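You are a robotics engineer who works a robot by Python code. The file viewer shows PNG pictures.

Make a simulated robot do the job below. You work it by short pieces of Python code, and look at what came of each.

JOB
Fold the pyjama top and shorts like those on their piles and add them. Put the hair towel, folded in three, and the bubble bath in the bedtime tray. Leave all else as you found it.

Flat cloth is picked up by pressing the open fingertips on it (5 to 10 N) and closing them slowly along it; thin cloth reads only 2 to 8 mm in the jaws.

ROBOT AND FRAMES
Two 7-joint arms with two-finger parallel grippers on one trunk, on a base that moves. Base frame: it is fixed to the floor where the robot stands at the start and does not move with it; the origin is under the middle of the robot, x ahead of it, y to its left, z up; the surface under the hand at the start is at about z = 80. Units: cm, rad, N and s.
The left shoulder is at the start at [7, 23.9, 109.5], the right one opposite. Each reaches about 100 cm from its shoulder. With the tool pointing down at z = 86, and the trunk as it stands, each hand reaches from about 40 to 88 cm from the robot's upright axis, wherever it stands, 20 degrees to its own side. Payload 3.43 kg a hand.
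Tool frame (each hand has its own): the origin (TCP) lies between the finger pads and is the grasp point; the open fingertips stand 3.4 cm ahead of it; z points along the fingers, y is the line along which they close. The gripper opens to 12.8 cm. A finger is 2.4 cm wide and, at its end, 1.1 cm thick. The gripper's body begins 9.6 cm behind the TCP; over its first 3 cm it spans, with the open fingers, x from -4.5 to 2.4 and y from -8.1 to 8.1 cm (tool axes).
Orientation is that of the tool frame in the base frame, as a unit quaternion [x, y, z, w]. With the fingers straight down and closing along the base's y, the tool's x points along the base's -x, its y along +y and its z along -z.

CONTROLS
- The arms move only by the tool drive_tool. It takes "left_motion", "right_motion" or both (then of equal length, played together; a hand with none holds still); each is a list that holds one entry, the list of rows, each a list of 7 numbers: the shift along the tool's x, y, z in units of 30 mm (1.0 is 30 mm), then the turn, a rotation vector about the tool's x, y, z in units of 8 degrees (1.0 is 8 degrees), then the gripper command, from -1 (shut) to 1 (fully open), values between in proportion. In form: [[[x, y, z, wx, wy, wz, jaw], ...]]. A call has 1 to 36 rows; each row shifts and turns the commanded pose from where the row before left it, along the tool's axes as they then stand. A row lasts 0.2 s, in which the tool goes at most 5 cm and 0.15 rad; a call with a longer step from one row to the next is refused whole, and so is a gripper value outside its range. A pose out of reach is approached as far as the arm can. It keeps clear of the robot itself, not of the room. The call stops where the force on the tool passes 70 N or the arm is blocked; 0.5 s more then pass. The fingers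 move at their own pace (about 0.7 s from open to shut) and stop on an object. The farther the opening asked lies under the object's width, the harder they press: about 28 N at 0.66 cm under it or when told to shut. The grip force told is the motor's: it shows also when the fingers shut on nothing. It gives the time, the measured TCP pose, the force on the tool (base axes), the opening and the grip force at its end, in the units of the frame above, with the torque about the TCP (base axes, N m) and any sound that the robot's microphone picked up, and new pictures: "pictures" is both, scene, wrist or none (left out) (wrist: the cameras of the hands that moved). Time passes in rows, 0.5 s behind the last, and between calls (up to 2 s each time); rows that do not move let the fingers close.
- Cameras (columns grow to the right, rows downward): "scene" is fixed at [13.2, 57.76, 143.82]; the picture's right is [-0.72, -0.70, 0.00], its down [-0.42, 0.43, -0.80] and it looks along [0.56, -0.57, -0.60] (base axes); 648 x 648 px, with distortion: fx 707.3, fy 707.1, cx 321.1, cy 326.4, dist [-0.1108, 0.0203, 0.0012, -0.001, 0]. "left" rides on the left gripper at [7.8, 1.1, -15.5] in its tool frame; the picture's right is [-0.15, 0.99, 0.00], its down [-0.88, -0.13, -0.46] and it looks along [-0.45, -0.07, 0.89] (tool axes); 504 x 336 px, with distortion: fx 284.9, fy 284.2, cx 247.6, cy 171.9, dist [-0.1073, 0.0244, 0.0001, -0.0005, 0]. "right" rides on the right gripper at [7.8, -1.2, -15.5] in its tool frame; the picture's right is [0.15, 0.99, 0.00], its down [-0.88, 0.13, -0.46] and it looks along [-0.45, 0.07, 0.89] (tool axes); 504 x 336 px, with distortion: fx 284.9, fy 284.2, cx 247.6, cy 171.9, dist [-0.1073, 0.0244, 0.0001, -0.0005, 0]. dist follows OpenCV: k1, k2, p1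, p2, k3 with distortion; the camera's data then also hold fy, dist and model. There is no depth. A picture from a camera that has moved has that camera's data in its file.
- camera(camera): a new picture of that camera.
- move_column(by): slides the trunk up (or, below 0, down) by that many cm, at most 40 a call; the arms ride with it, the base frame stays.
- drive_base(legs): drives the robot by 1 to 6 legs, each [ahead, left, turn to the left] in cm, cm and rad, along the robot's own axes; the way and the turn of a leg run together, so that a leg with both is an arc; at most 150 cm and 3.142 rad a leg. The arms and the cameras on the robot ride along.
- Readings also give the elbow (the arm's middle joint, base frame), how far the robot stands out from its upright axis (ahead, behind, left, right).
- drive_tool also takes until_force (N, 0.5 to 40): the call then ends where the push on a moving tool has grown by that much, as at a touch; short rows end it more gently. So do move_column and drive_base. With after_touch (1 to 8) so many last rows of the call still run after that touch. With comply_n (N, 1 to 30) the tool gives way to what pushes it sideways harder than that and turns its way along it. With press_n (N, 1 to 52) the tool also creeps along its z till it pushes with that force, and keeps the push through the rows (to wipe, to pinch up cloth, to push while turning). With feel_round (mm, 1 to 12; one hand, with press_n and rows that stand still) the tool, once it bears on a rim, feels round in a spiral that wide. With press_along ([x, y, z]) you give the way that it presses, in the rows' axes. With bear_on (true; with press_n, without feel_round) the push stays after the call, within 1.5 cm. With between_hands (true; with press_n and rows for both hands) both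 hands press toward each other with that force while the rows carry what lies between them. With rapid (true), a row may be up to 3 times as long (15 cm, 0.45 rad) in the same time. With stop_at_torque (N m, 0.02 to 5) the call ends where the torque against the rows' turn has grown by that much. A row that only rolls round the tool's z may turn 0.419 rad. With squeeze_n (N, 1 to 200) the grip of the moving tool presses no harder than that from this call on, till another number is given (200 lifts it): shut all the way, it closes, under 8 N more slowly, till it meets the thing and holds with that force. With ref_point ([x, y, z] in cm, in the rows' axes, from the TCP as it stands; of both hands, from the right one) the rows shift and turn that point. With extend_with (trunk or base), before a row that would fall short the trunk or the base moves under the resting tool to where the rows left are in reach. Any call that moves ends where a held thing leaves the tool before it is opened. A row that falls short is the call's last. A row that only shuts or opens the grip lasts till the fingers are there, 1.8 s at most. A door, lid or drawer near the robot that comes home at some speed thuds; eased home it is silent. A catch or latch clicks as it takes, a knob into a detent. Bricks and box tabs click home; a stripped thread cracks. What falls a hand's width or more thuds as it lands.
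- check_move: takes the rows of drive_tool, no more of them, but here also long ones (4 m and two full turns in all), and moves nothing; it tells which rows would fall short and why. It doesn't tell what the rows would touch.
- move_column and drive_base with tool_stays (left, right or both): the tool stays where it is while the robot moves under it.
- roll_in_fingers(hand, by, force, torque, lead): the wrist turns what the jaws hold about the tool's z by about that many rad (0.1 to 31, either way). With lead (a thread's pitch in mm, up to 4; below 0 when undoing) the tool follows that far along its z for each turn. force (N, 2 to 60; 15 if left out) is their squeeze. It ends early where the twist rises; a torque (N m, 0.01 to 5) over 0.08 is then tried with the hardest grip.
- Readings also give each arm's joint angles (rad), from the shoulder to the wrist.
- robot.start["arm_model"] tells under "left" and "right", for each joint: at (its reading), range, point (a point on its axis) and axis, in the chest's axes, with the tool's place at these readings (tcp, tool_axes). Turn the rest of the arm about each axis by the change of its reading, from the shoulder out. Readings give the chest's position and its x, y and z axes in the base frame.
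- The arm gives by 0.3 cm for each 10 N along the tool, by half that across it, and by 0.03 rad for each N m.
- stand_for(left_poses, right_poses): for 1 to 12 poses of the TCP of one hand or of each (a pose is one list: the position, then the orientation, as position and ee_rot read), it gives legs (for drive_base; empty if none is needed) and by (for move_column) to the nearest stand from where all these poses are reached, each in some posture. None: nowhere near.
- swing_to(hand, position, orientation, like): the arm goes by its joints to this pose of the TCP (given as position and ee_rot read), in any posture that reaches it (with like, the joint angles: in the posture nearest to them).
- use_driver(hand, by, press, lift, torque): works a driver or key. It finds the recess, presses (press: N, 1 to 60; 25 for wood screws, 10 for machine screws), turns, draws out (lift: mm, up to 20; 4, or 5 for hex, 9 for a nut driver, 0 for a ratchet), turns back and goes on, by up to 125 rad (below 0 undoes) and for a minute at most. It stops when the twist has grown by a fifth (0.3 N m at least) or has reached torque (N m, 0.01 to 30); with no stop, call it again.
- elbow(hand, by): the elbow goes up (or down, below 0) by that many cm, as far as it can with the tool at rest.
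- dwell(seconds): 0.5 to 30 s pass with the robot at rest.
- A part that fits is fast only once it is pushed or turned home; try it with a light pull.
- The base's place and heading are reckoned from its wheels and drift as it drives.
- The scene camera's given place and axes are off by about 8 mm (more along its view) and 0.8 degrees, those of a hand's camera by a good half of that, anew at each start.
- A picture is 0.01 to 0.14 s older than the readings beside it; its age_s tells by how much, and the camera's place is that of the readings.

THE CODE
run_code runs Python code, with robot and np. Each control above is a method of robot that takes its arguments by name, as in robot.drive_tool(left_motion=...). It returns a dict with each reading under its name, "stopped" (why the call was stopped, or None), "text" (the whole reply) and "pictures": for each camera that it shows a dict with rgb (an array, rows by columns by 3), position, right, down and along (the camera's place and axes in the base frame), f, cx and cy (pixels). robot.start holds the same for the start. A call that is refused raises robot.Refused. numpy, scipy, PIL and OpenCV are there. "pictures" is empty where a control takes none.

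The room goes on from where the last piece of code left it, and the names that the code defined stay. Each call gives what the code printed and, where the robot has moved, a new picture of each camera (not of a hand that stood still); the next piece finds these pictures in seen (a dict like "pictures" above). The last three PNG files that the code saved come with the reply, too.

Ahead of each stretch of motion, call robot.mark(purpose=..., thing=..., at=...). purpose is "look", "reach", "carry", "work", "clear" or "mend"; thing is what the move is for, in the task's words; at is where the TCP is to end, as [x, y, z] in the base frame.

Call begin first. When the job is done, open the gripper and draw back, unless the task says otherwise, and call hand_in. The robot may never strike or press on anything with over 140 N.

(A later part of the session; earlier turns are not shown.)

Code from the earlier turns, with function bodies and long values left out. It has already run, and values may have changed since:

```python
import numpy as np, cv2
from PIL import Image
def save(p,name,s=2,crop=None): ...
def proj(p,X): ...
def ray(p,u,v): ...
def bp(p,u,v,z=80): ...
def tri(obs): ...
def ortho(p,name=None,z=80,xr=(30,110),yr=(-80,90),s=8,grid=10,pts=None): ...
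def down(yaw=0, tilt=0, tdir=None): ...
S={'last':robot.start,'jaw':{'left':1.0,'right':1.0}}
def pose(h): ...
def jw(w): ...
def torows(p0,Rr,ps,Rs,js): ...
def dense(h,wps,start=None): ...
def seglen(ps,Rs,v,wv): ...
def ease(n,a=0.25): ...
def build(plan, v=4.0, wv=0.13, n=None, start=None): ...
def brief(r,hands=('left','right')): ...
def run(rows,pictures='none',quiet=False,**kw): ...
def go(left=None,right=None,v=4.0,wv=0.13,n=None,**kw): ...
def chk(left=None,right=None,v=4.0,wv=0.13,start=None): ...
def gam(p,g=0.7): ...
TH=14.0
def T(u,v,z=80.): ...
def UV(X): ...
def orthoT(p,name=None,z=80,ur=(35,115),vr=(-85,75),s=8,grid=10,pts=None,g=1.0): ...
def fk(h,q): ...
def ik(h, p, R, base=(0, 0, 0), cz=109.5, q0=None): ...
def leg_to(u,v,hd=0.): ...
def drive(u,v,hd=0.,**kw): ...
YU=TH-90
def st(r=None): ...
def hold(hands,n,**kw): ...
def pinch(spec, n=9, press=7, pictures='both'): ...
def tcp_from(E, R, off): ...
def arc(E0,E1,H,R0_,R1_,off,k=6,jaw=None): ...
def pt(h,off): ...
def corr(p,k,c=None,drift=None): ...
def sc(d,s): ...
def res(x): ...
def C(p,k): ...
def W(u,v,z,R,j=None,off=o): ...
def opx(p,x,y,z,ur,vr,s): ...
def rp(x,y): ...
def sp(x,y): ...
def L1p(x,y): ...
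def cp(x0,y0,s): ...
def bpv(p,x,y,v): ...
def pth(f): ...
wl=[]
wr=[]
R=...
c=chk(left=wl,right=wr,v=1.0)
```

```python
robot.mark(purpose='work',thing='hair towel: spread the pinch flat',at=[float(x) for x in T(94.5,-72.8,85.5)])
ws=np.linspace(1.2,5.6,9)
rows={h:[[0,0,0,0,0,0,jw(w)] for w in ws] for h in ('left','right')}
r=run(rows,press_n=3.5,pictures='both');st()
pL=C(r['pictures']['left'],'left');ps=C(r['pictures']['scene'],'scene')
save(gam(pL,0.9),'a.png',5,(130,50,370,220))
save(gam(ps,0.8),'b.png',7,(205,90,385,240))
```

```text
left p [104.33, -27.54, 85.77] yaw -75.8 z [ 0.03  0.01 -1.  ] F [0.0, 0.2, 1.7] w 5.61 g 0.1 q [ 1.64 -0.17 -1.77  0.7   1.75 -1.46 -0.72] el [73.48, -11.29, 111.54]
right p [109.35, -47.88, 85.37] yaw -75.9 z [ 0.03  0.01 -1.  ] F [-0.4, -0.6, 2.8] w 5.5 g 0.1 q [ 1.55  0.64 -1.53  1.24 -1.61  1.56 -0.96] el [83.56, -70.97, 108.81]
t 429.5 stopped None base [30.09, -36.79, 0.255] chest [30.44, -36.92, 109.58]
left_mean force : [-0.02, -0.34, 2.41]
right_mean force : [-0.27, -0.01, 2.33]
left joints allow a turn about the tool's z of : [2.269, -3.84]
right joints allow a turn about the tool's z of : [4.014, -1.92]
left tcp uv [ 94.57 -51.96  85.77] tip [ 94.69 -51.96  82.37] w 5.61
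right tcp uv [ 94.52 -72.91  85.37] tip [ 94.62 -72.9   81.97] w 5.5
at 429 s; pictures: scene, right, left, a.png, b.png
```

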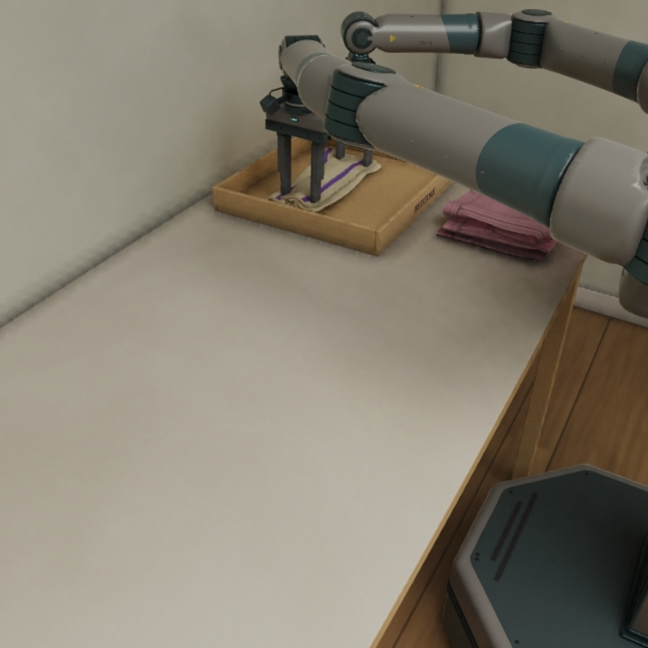

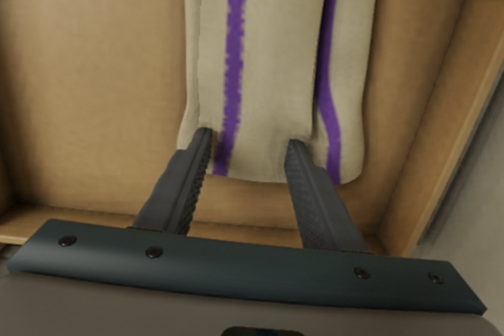

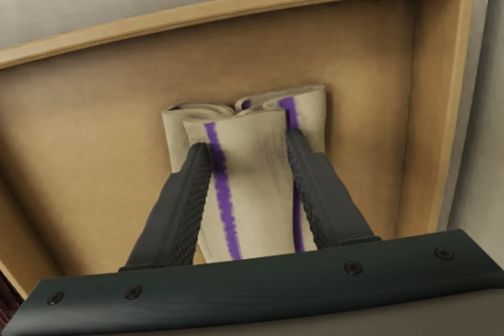

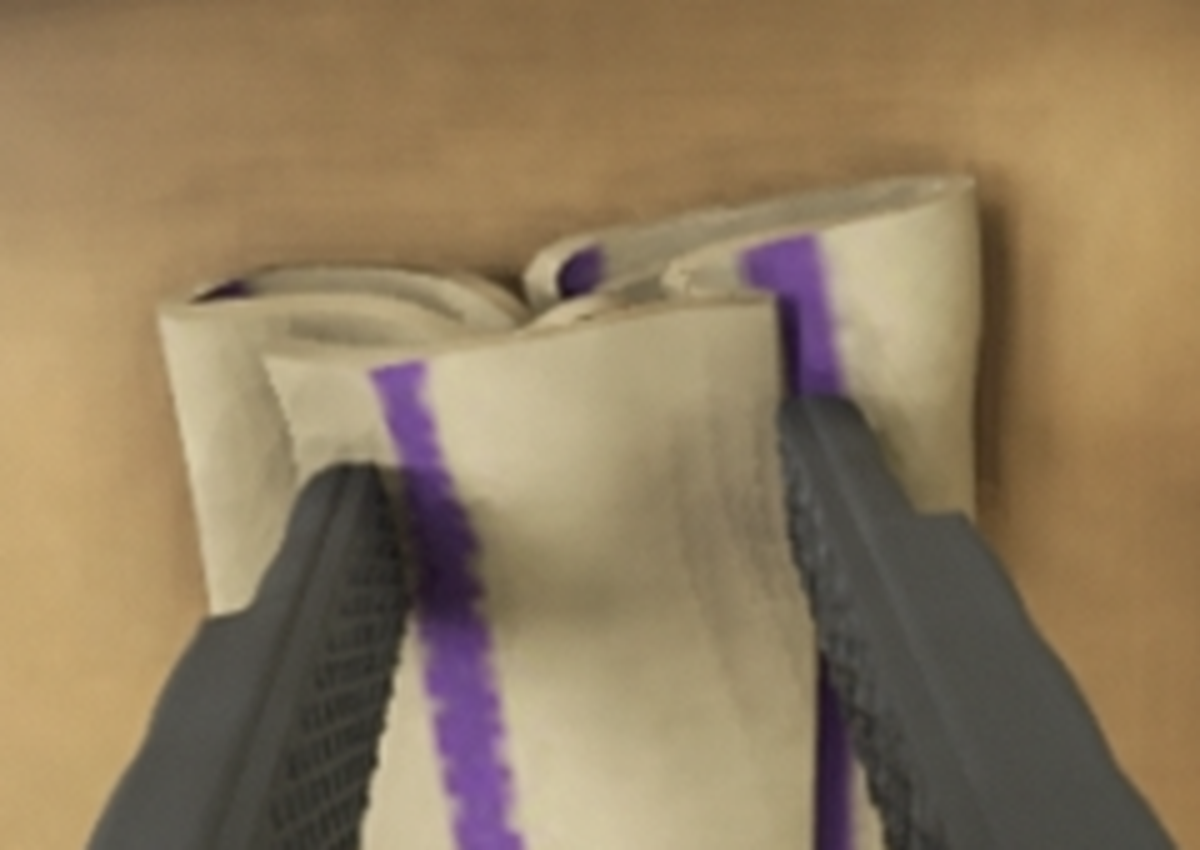

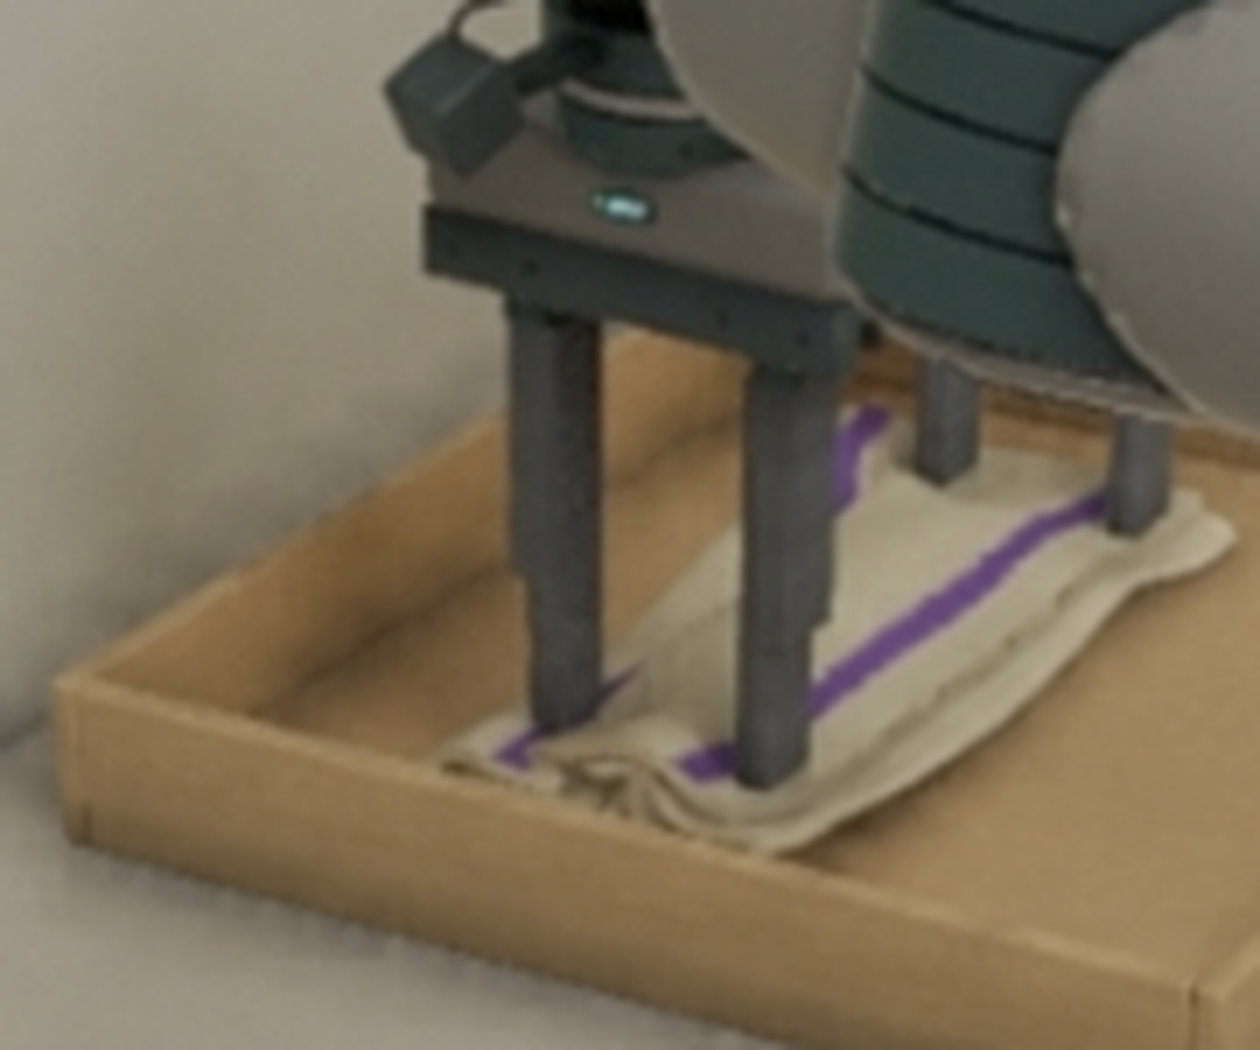

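```python
rows={'left':[[0,0,0,0,0,0,jw(w)] for w in np.linspace(6.1,9.4,6)],'right':[[0,0,0,0,0,0,jw(w)] for w in np.linspace(6.0,8.6,6)]}
r=run(rows,press_n=3.5,pictures='both');st()
pL=C(r['pictures']['left'],'left');ps=C(r['pictures']['scene'],'scene');pR=C(r['pictures']['right'],'right')
save(gam(pL,0.9),'a.png',5,(130,50,370,220))
save(gam(ps,0.8),'b.png',7,(215,90,395,240));save(gam(pR,0.7),'c.png',4,(130,0,410,220))
```

```text
left p [104.48, -27.63, 85.31] yaw -76.1 z [ 0.03  0.01 -1.  ] F [0.8, -1.2, 2.6] w 9.43 g 0.0 q [ 1.63 -0.17 -1.77  0.69  1.75 -1.46 -0.73] el [73.81, -12.0, 111.51]
right p [109.24, -47.8, 85.11] yaw -75.8 z [ 0.03  0.01 -1.  ] F [-1.5, 0.7, 1.5] w 8.51 g 0.1 q [ 1.55  0.64 -1.53  1.25 -1.62  1.55 -0.96] el [83.22, -71.51, 108.81]
t 431.3 stopped None base [30.09, -36.79, 0.255] chest [30.46, -36.93, 109.58]
left_mean force : [0.65, -0.03, 1.42]
right_mean force : [-1.13, -0.29, 2.2]
left joints allow a turn about the tool's z of : [2.269, -3.84]
right joints allow a turn about the tool's z of : [4.014, -1.92]
left tcp uv [ 94.69 -52.09  85.31] tip [ 94.79 -52.08  81.91] w 9.43
right tcp uv [ 94.43 -72.81  85.11] tip [ 94.55 -72.79  81.71] w 8.51
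at 431 s; pictures: scene, right, left, a.png, b.png, c.png
```

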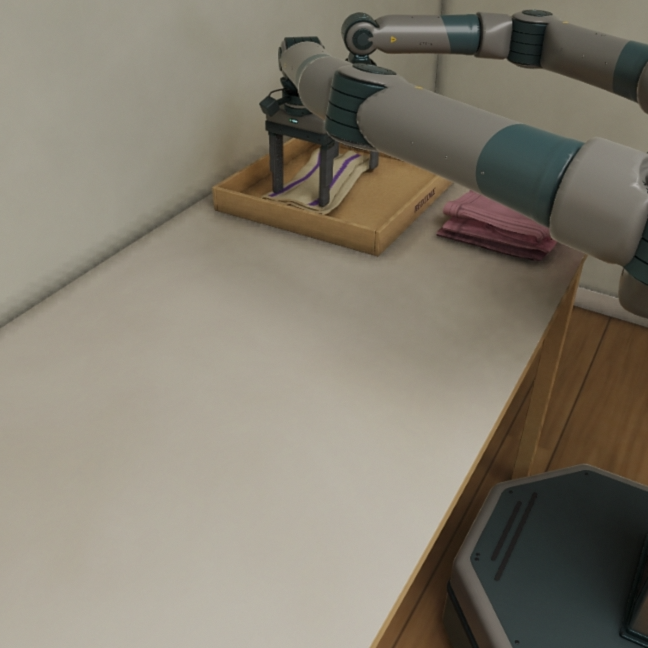

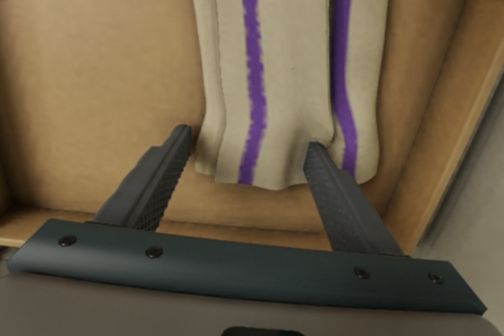

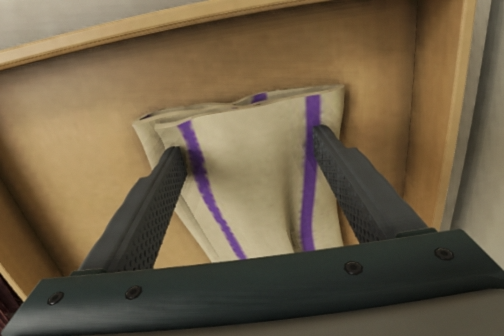

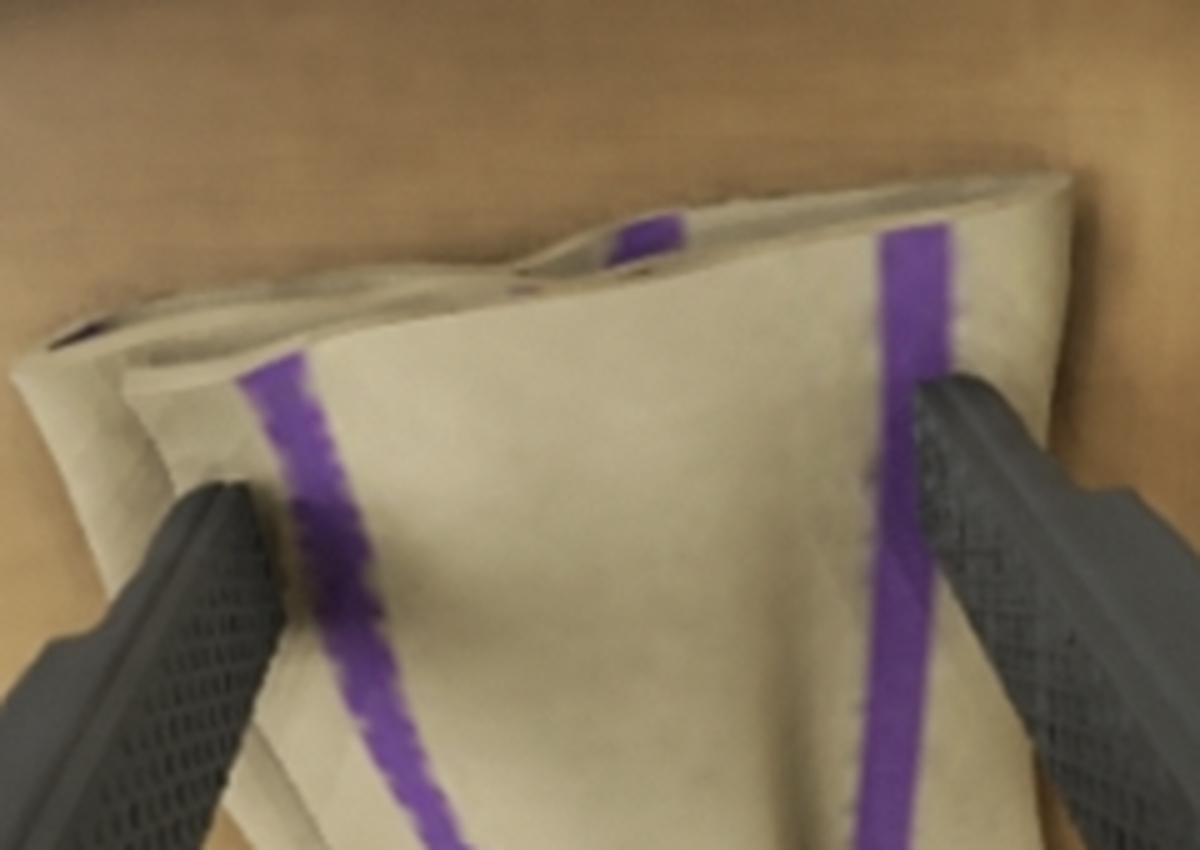

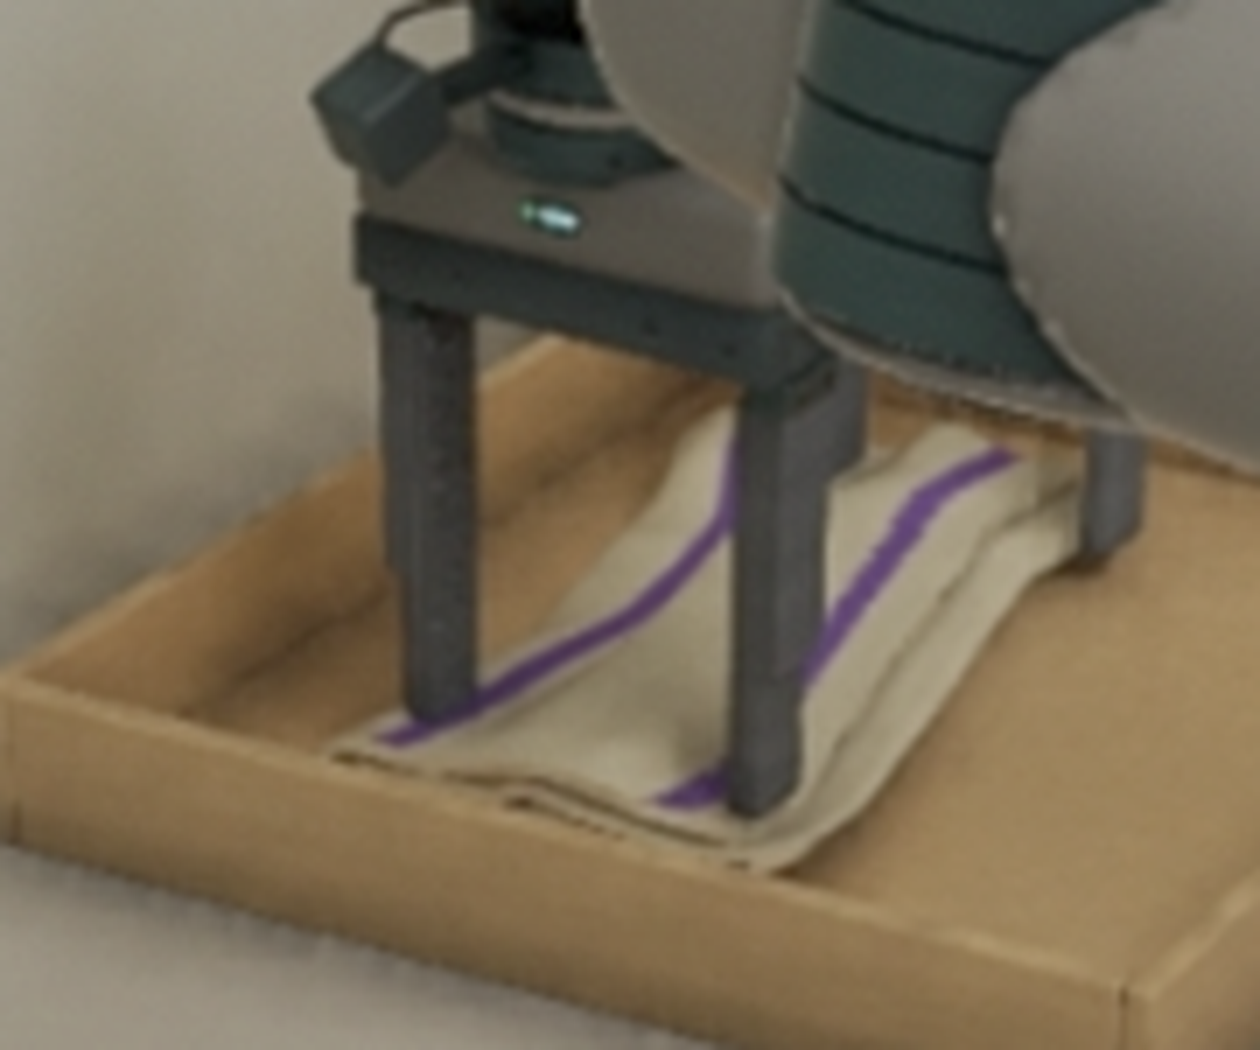

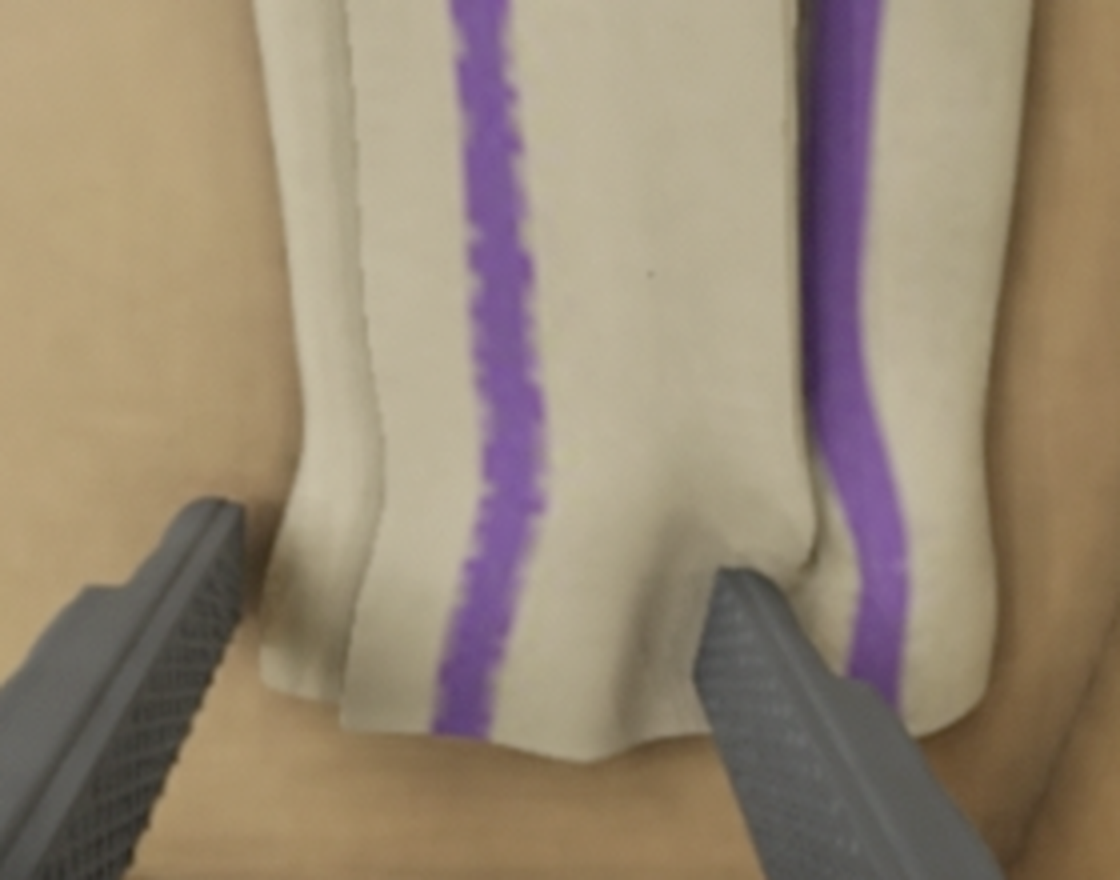

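```python
a=orthoT(pL,None,z=82.0,ur=(82,110),vr=(-66,-44),s=26,grid=5,g=0.9)
b=orthoT(pR,None,z=82.2,ur=(82,110),vr=(-82,-60),s=26,grid=5,g=0.7)
Image.fromarray(np.hstack([a,b])).save('a.png')
```

```text
at 431 s; pictures: a.png
```

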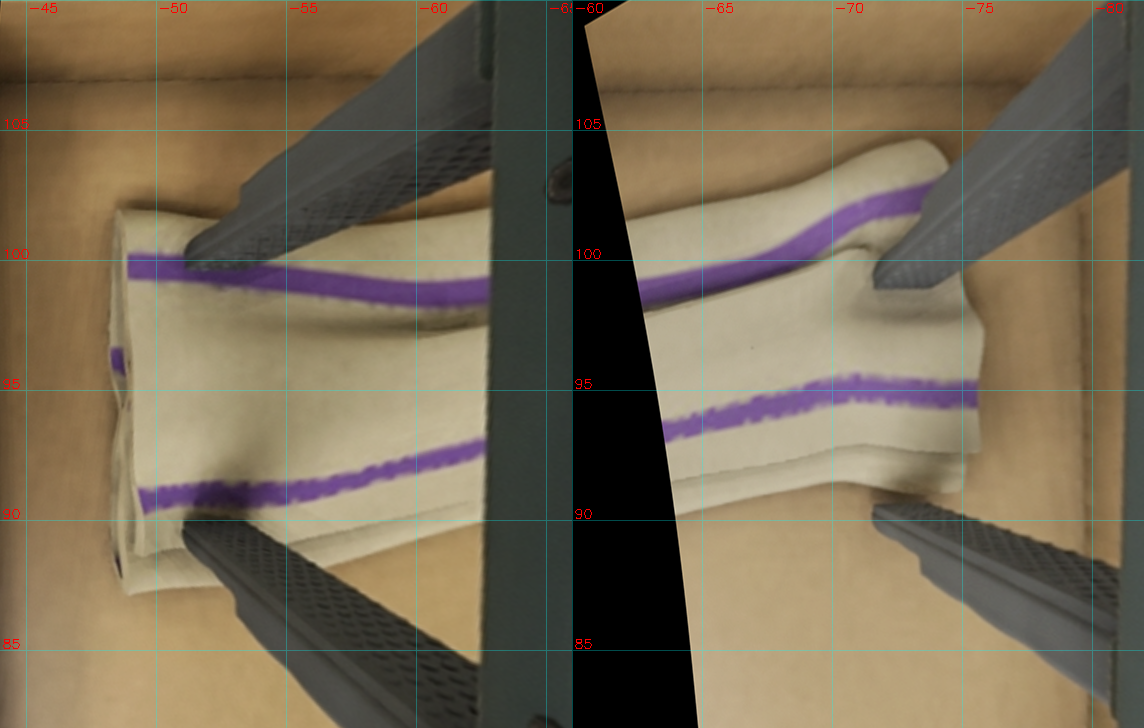

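```python
robot.mark(purpose='mend',thing='hair towel: pleat at its right end',at=[float(x) for x in T(97.3,-68.3,85.2)])
R=down(YU)
wl=[W(94.5,-52,86,down(YU,3,TH),jw(9.4)),W(90,-48,93,down(YU,3,TH),jw(9)),W(82,-40,98,R,jw(8.5))]
wr=[W(94.8,-72.5,85.5,R,jw(8.3)),W(97.3,-68.6,85.5,R,jw(6.8)),W(97.3,-68.3,82.4,R,jw(6.8))]
c=chk(left=wl,right=wr,v=2.5)
if 'every row is in reach' in c['text']:
    r=go(left=wl,right=wr,v=2.5,pictures='both');st()
    pL=C(r['pictures']['left'],'left');ps=C(r['pictures']['scene'],'scene');pR=C(r['pictures']['right'],'right')
    save(gam(pR,0.7),'c.png',4,(130,0,410,250))
```

```text
every row is in reach
left p [89.14, -18.72, 101.2] yaw -76.0 z [ 0.01 -0.01 -1.  ] F [-0.7, 0.4, -0.5] w 8.46 g 0.2 q [ 1.92  0.3  -1.67  1.52  1.89 -1.58 -0.36] el [66.74, 6.77, 123.45]
right p [111.03, -42.76, 85.68] yaw -76.0 z [-0. -0. -1.] F [0.9, -0.1, -0.4] w 6.83 g 0.0 q [ 1.56  0.49 -1.53  1.05 -1.6   1.59 -1.  ] el [85.08, -65.32, 109.07]
t 434.4 stopped None base [30.09, -36.79, 0.255] chest [30.47, -36.7, 109.52]
left joints allow a turn about the tool's z of : [2.618, -3.84]
right joints allow a turn about the tool's z of : [4.014, -1.92]
left tcp uv [ 81.96 -39.73 101.2 ] tip [ 81.97 -39.75  97.8 ] w 8.46
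right tcp uv [ 97.39 -68.35  85.68] tip [ 97.38 -68.35  82.28] w 6.83
at 434 s; pictures: scene, right, left, c.png
```

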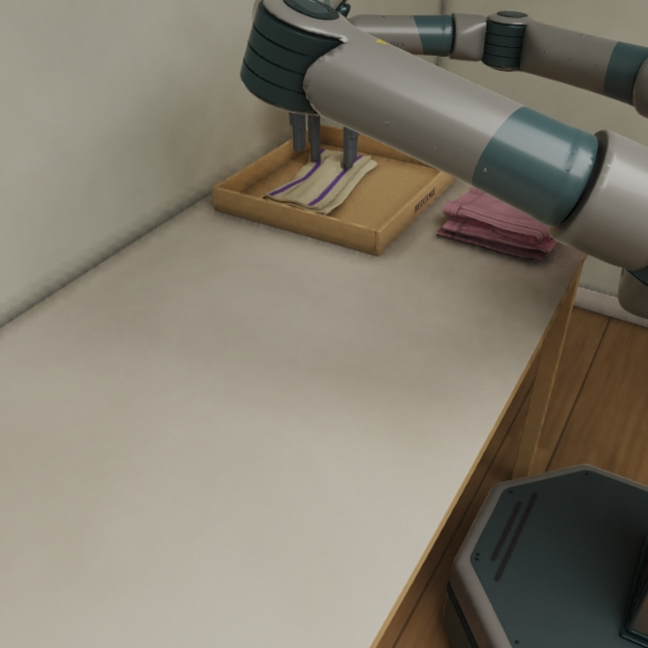

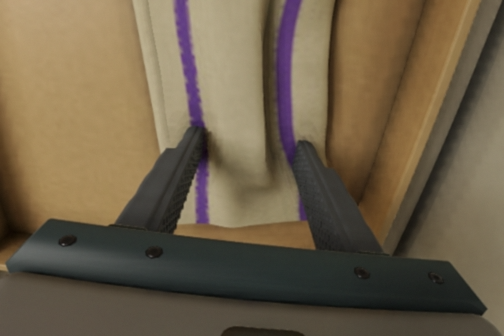

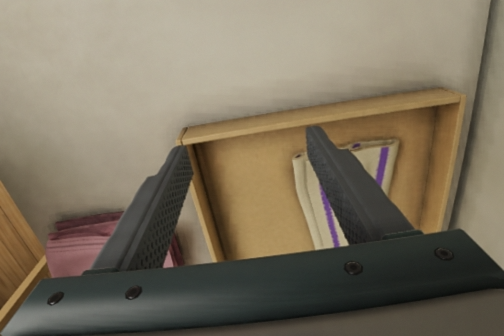

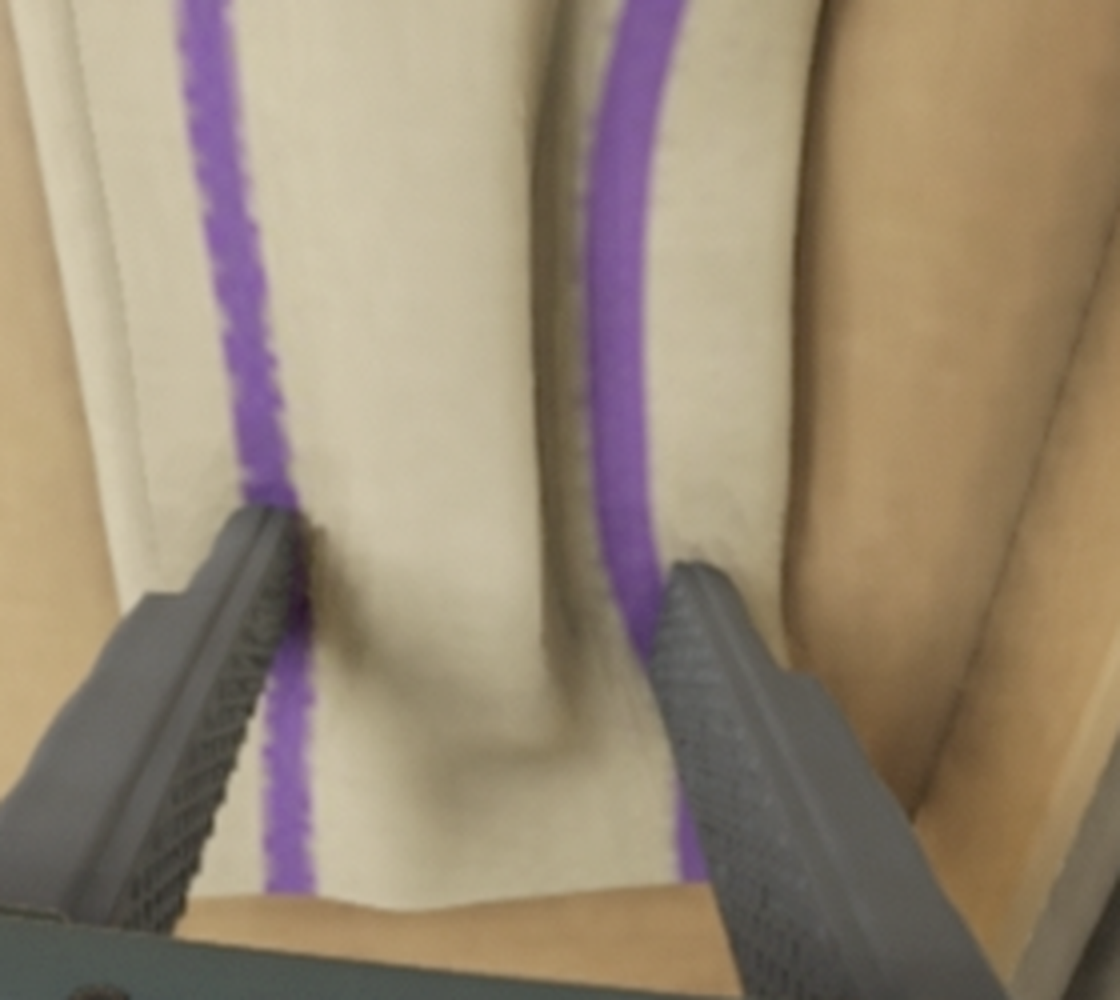

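```python
r=hold(['right'],4,press_n=4,quiet=True);st()
n=6;w0=6.8;w1=9.4
rows={'right':[[0,-(w1-w0)/2/n/3,0,0,0,0,jw(w)] for w in np.linspace(w0,w1,n+1)[1:]]}
r=run(rows,press_n=4,pictures='both');st()
ps=C(r['pictures']['scene'],'scene');pR=C(r['pictures']['right'],'right')
save(gam(pR,0.7),'c.png',4,(110,0,410,250));save(gam(ps,0.8),'b.png',7,(215,90,395,240))
```

```text
left tcp uv [ 81.96 -39.72 101.21] tip [ 81.96 -39.74  97.81] w 8.46
right tcp uv [ 97.32 -68.36  85.35] tip [ 97.32 -68.36  81.95] w 6.83
right p [109.82, -43.1, 85.25] yaw -76.2 z [ 0. -0. -1.] F [1.7, 0.1, 3.3] w 9.39 g 0.0 q [ 1.55  0.52 -1.53  1.13 -1.61  1.58 -0.95] el [85.06, -66.62, 108.61]
t 437.0 stopped None base [30.09, -36.79, 0.255] chest [30.45, -36.71, 109.52]
right joints allow a turn about the tool's z of : [4.014, -1.92]
left tcp uv [ 81.98 -39.72 101.2 ] tip [ 81.98 -39.74  97.8 ] w 8.46
right tcp uv [ 96.13 -68.39  85.25] tip [ 96.14 -68.4   81.85] w 9.39
at 437 s; pictures: scene, right, c.png, b.png
```

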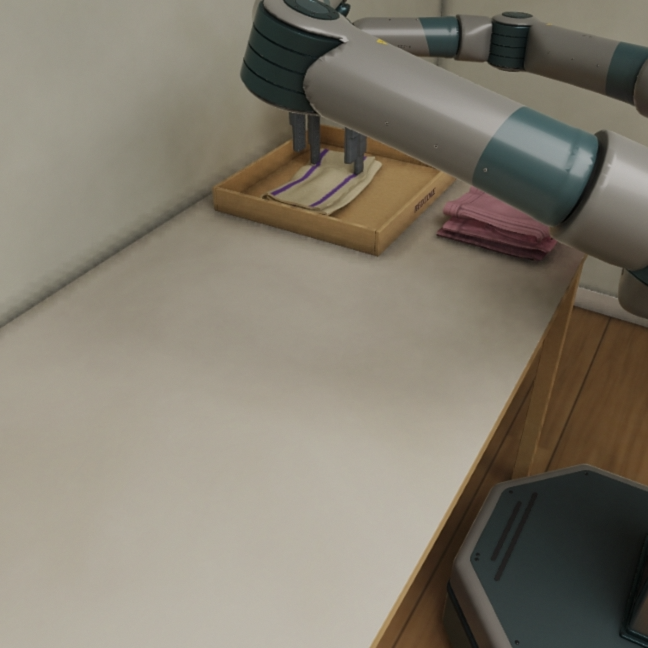

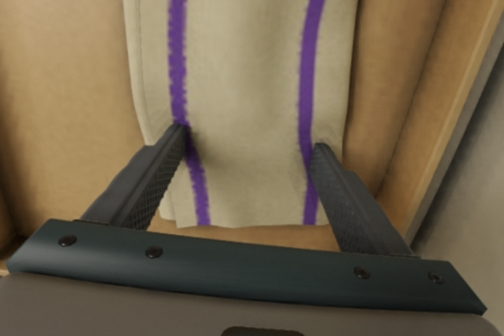

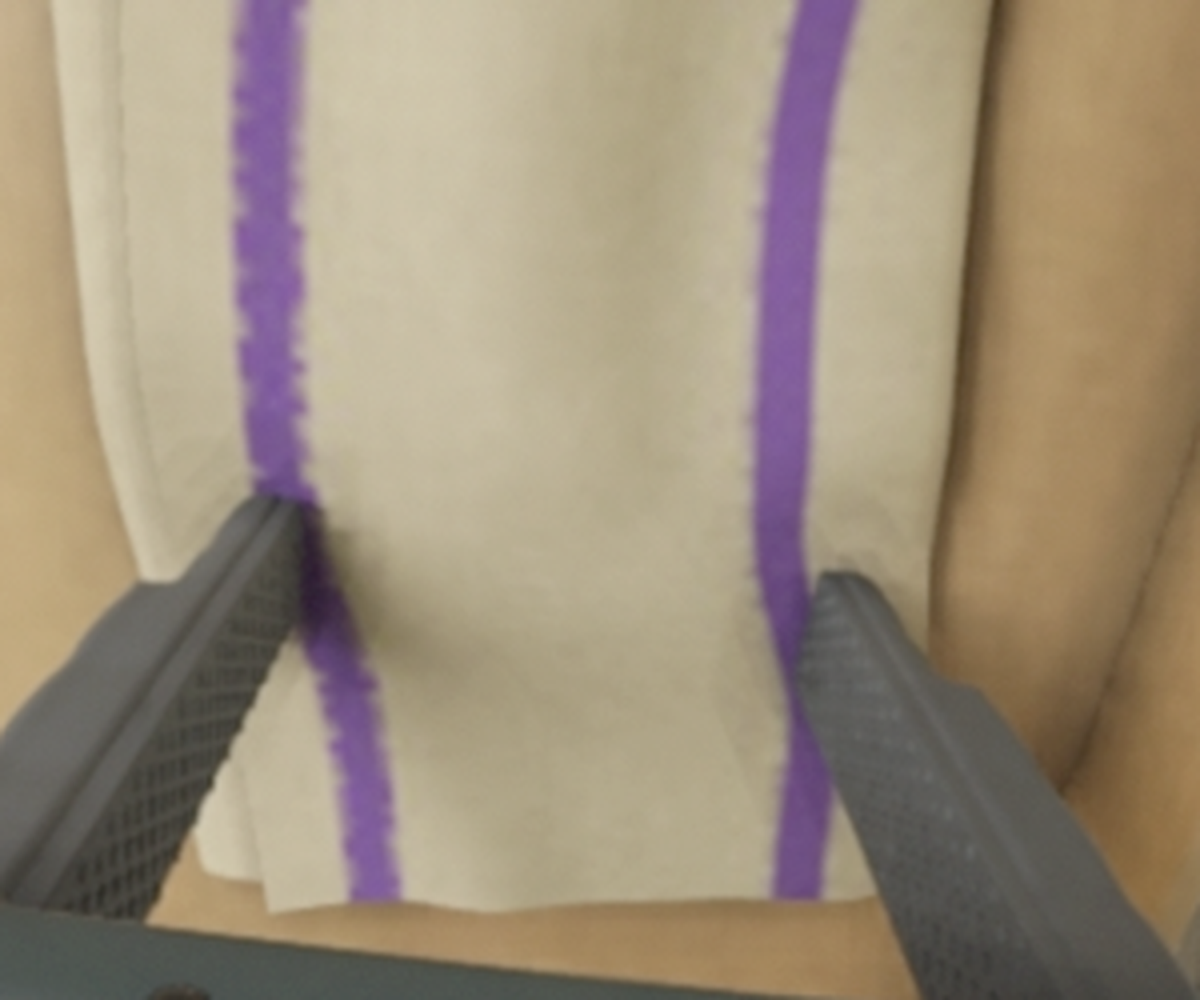

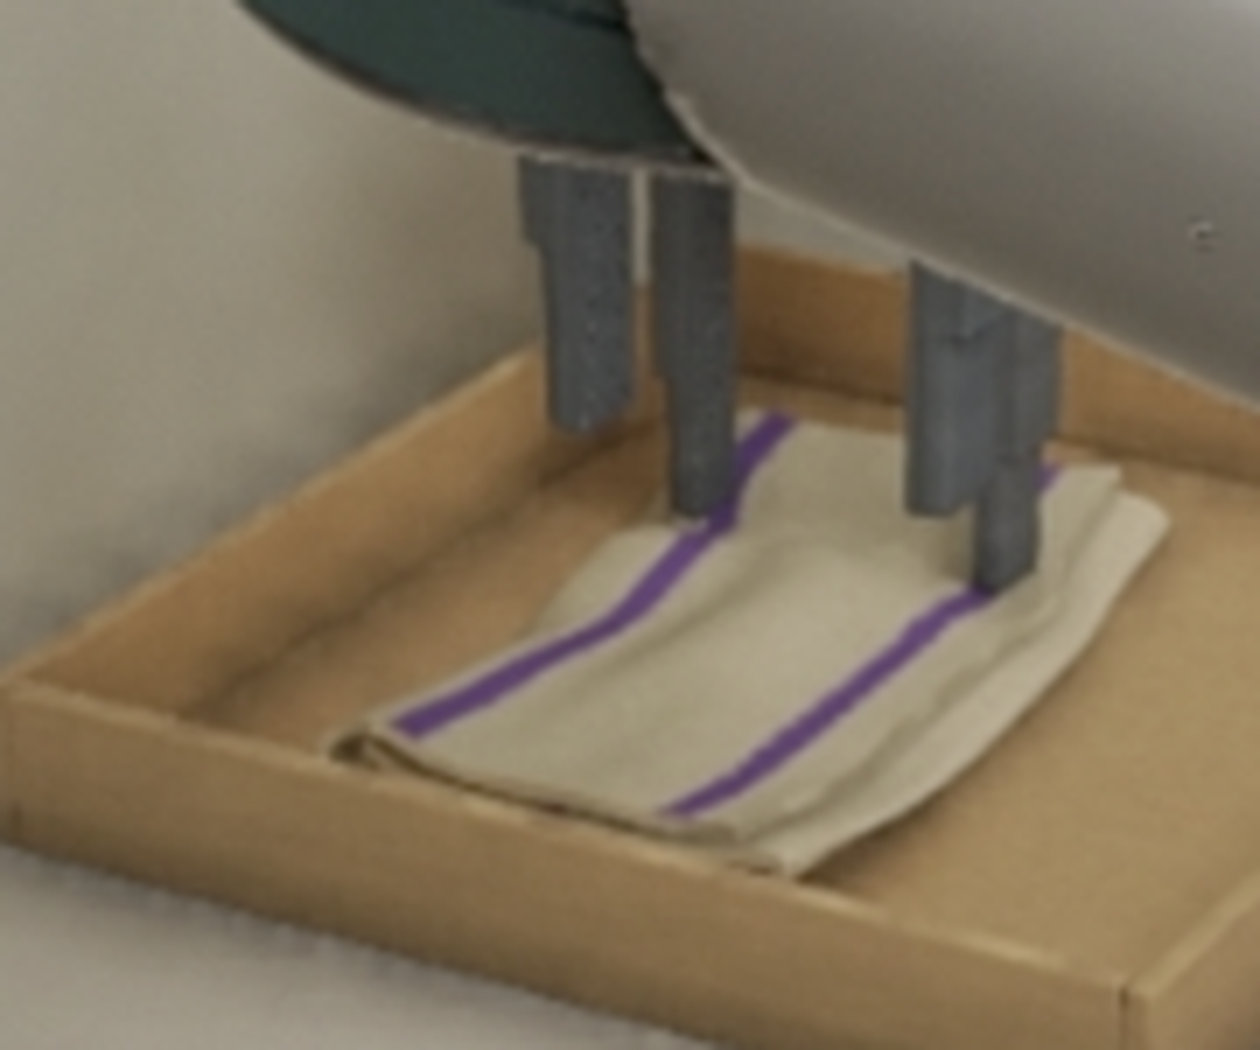

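```python
def WT(u,v,z,R,j=None): return (T(u,v,z),R,j)
RBt=down(TH+240,55,TH+60)
print(RBt.apply([0,0,1]).round(2),RBt.apply([1,0,0]).round(2))
base=(20.3,-43,0.6)
print(ik('left',T(73.4,60.5,86.5),RBt,base=base,q0=S['last']['left_joint angles']))
RTr=down(TH+180-20,55,TH-20)
print(ik('left',T(81,-52,87.2),RTr,base=base,q0=S['last']['left_joint angles']))
wl=[WT(83,-28,102,down(YU-4,8,TH+56),jw(8.5)),WT(80,10,101,down(YU-18,32,TH+58),jw(8.5)),WT(67,48.5,95,RBt,jw(9))]
wr=[W(96,-68.4,88,down(YU),jw(9.4)),W(86,-64,99,down(YU),jw(9.4)),W(84,-62,101,down(YU),jw(9.4))]
c=chk(left=wl,right=wr,v=4.5)
```

```text
[ 0.23  0.79 -0.57] [0.16 0.55 0.82]
(0.0, array([ 1.7 ,  1.32, -2.21,  0.77,  1.17, -0.46, -2.15]))
(0.0, array([ 1.63,  0.18, -1.9 ,  2.07,  0.48, -1.37, -1.33]))
every row is in reach
at 437 s; pictures: scene
```

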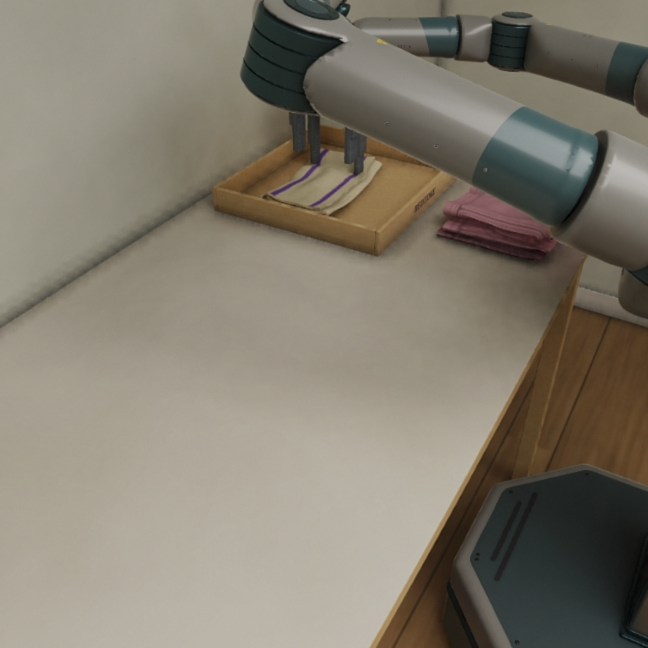

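```python
wr=[W(96,-68.4,88,down(YU),jw(9.4)),W(84,-73,99,down(YU),jw(10)),W(64,-80,104,down(YU),jw(11))]
c=chk(left=wl,right=wr,v=4.5)
robot.mark(purpose='reach',thing='bubble bath',at=[float(x) for x in T(73.4,60.5,86.5)])
if 'every row is in reach' in c['text']:
    r=go(left=wl,right=wr,v=4.5,pictures='both');st()
    pL=C(r['pictures']['left'],'left');ps=C(r['pictures']['scene'],'scene')
    save(gam(pL,0.9),'a.png',2.5);save(gam(ps,0.8),'b.png',4.5,(205,110,475,265))
```

```text
every row is in reach
left p [52.89, 62.98, 95.33] yaw -105.8 z [ 0.22  0.79 -0.57] F [-0.3, 0.8, 0.5] w 8.99 g 0.1 q [ 2.12  1.73 -2.03  1.59  0.67 -1.1  -2.05] el [17.27, 28.43, 106.15]
right p [81.27, -61.96, 107.42] yaw -75.6 z [-0.   -0.01 -1.  ] F [-0.6, -0.4, -0.6] w 10.95 g 0.1 q [ 2.07  1.18 -1.53  2.11 -1.13  1.9  -0.56] el [68.66, -90.87, 119.14]
t 443.1 stopped None base [30.09, -36.79, 0.255] chest [30.11, -36.79, 109.57]
left joints allow a turn about the tool's z of : [0.873, -5.236]
right joints allow a turn about the tool's z of : [3.665, -2.443]
left tcp uv [66.56 48.31 95.33] tip [67.94 50.73 93.38] w 8.99
right tcp uv [ 63.87 -79.78 107.42] tip [ 63.85 -79.8  104.02] w 10.95
at 443 s; pictures: scene, right, left, a.png, b.png
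```

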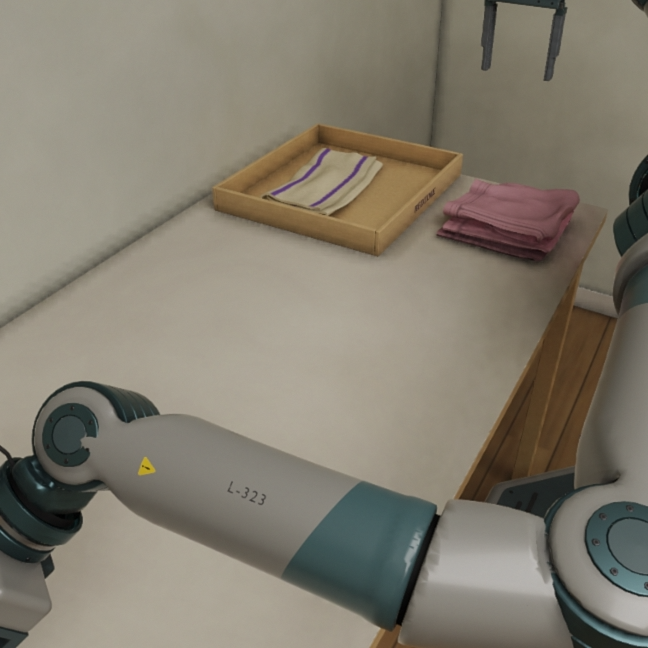

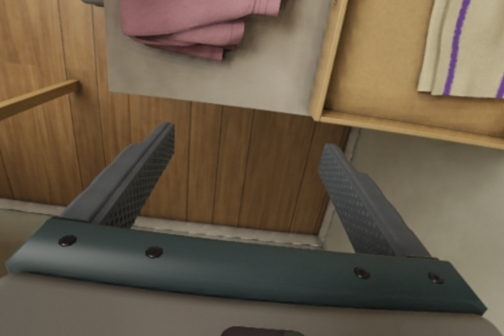

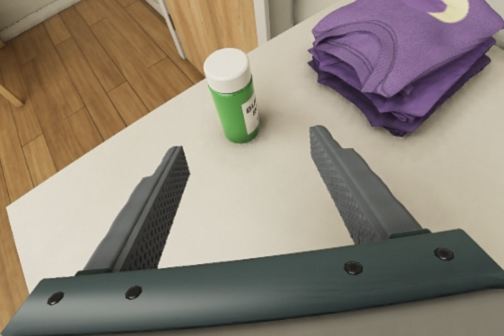

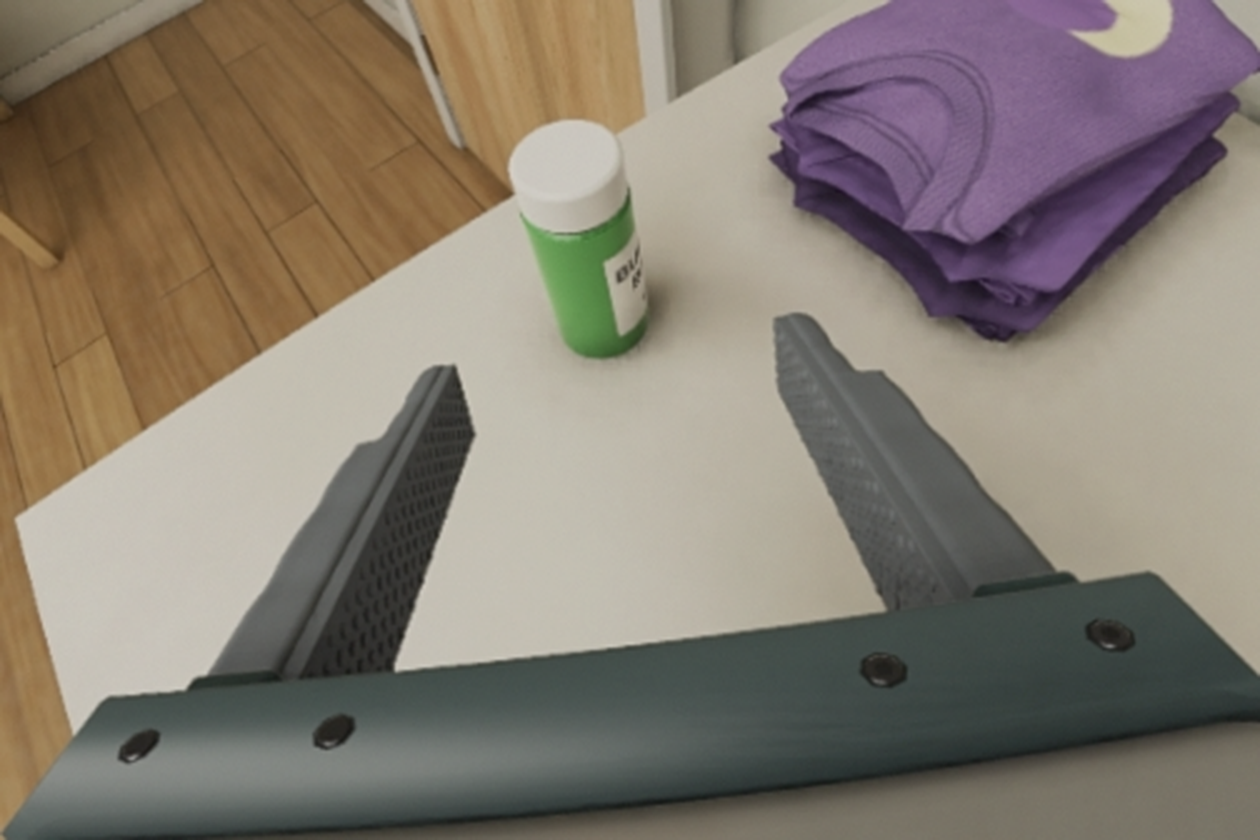

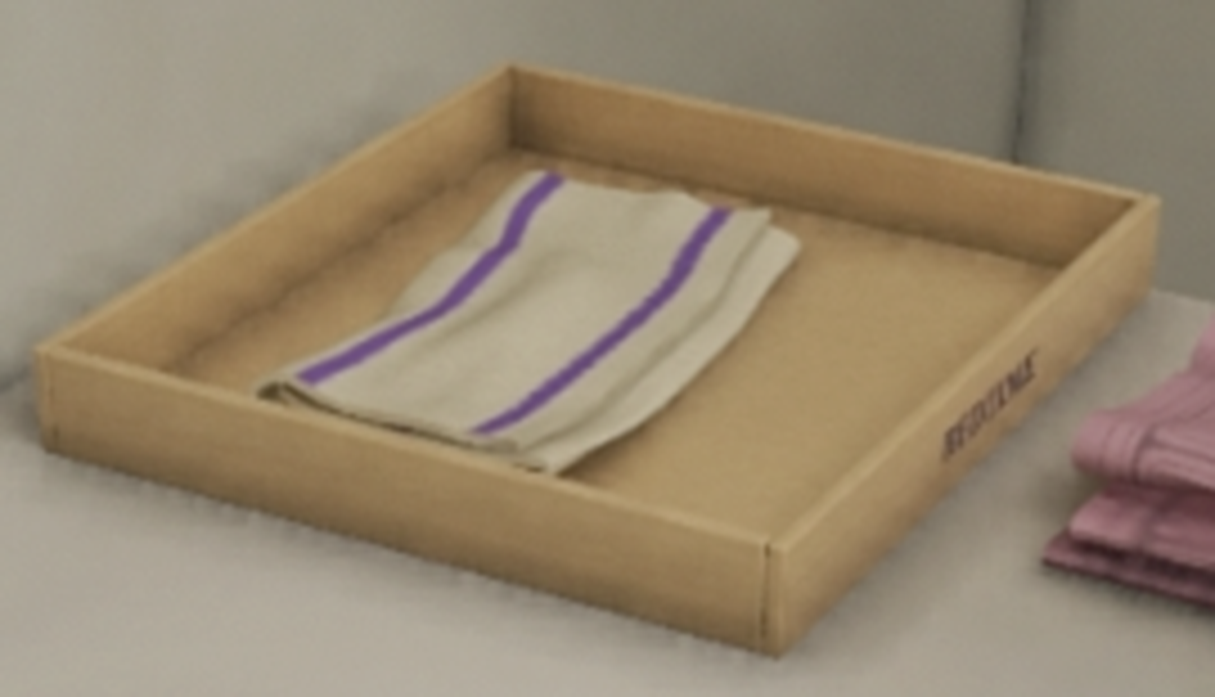

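```python
a=cp(0,0,2.5)
N=UV(bp(pL,*a(605,357),80.1));cam=UV(pL['position']);d=(N-cam)[:2];d/=np.linalg.norm(d)
print('near foot',N,'centre',N[:2]+2.2*d)
for z in (90.5,91,91.5,92):
    l=UV(bp(pL,*a(510,168),z));q=UV(bp(pL,*a(623,152),z))
    print(z,UV(bp(pL,*a(566,160),z)),'dia',np.linalg.norm(l-q).round(2))
```

```text
near foot [71.41 59.62 80.1 ] centre [72.28 61.64]
90.5 [72.91 62.24 90.5 ] dia 4.72
91 [72.67 61.71 91.  ] dia 4.62
91.5 [72.44 61.18 91.5 ] dia 4.51
92 [72.2  60.64 92.  ] dia 4.38
at 443 s; pictures: none, as the robot has not moved
```

```python
wl=[WT(68.7,55.1,91.1,RBt),WT(72.4,61.5,86.0,RBt)]
c=chk(left=wl,v=2.5)
if 'every row is in reach' in c['text']:
    r=go(left=wl,v=2.5,pictures='wrist');st()
    pL=C(r['pictures']['left'],'left');save(gam(pL,0.9),'a.png',2)
    print('axis in picture',proj(pL,np.array([T(72.4,61.5,91.3),T(72.4,61.5,80.1)]))*2)
```

```text
every row is in reach
left p [55.56, 77.17, 85.93] yaw -106.1 z [ 0.23  0.79 -0.57] F [0.1, -0.1, 0.3] w 8.99 g 0.0 q [ 1.66  1.35 -2.14  0.76  1.17 -0.45 -2.18] el [32.21, 31.04, 108.84]
t 445.4 stopped None base [30.09, -36.79, 0.255] chest [30.16, -36.62, 109.46]
left joints allow a turn about the tool's z of : [0.873, -5.236]
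left tcp uv [72.58 61.44 85.93] tip [73.98 63.85 83.99] w 8.99
right tcp uv [ 63.85 -79.77 107.43] tip [ 63.84 -79.78 104.03] w 10.95
axis in picture [[468.06 231.19]
 [510.45 407.8 ]]
at 445 s; pictures: scene, left, a.png
```

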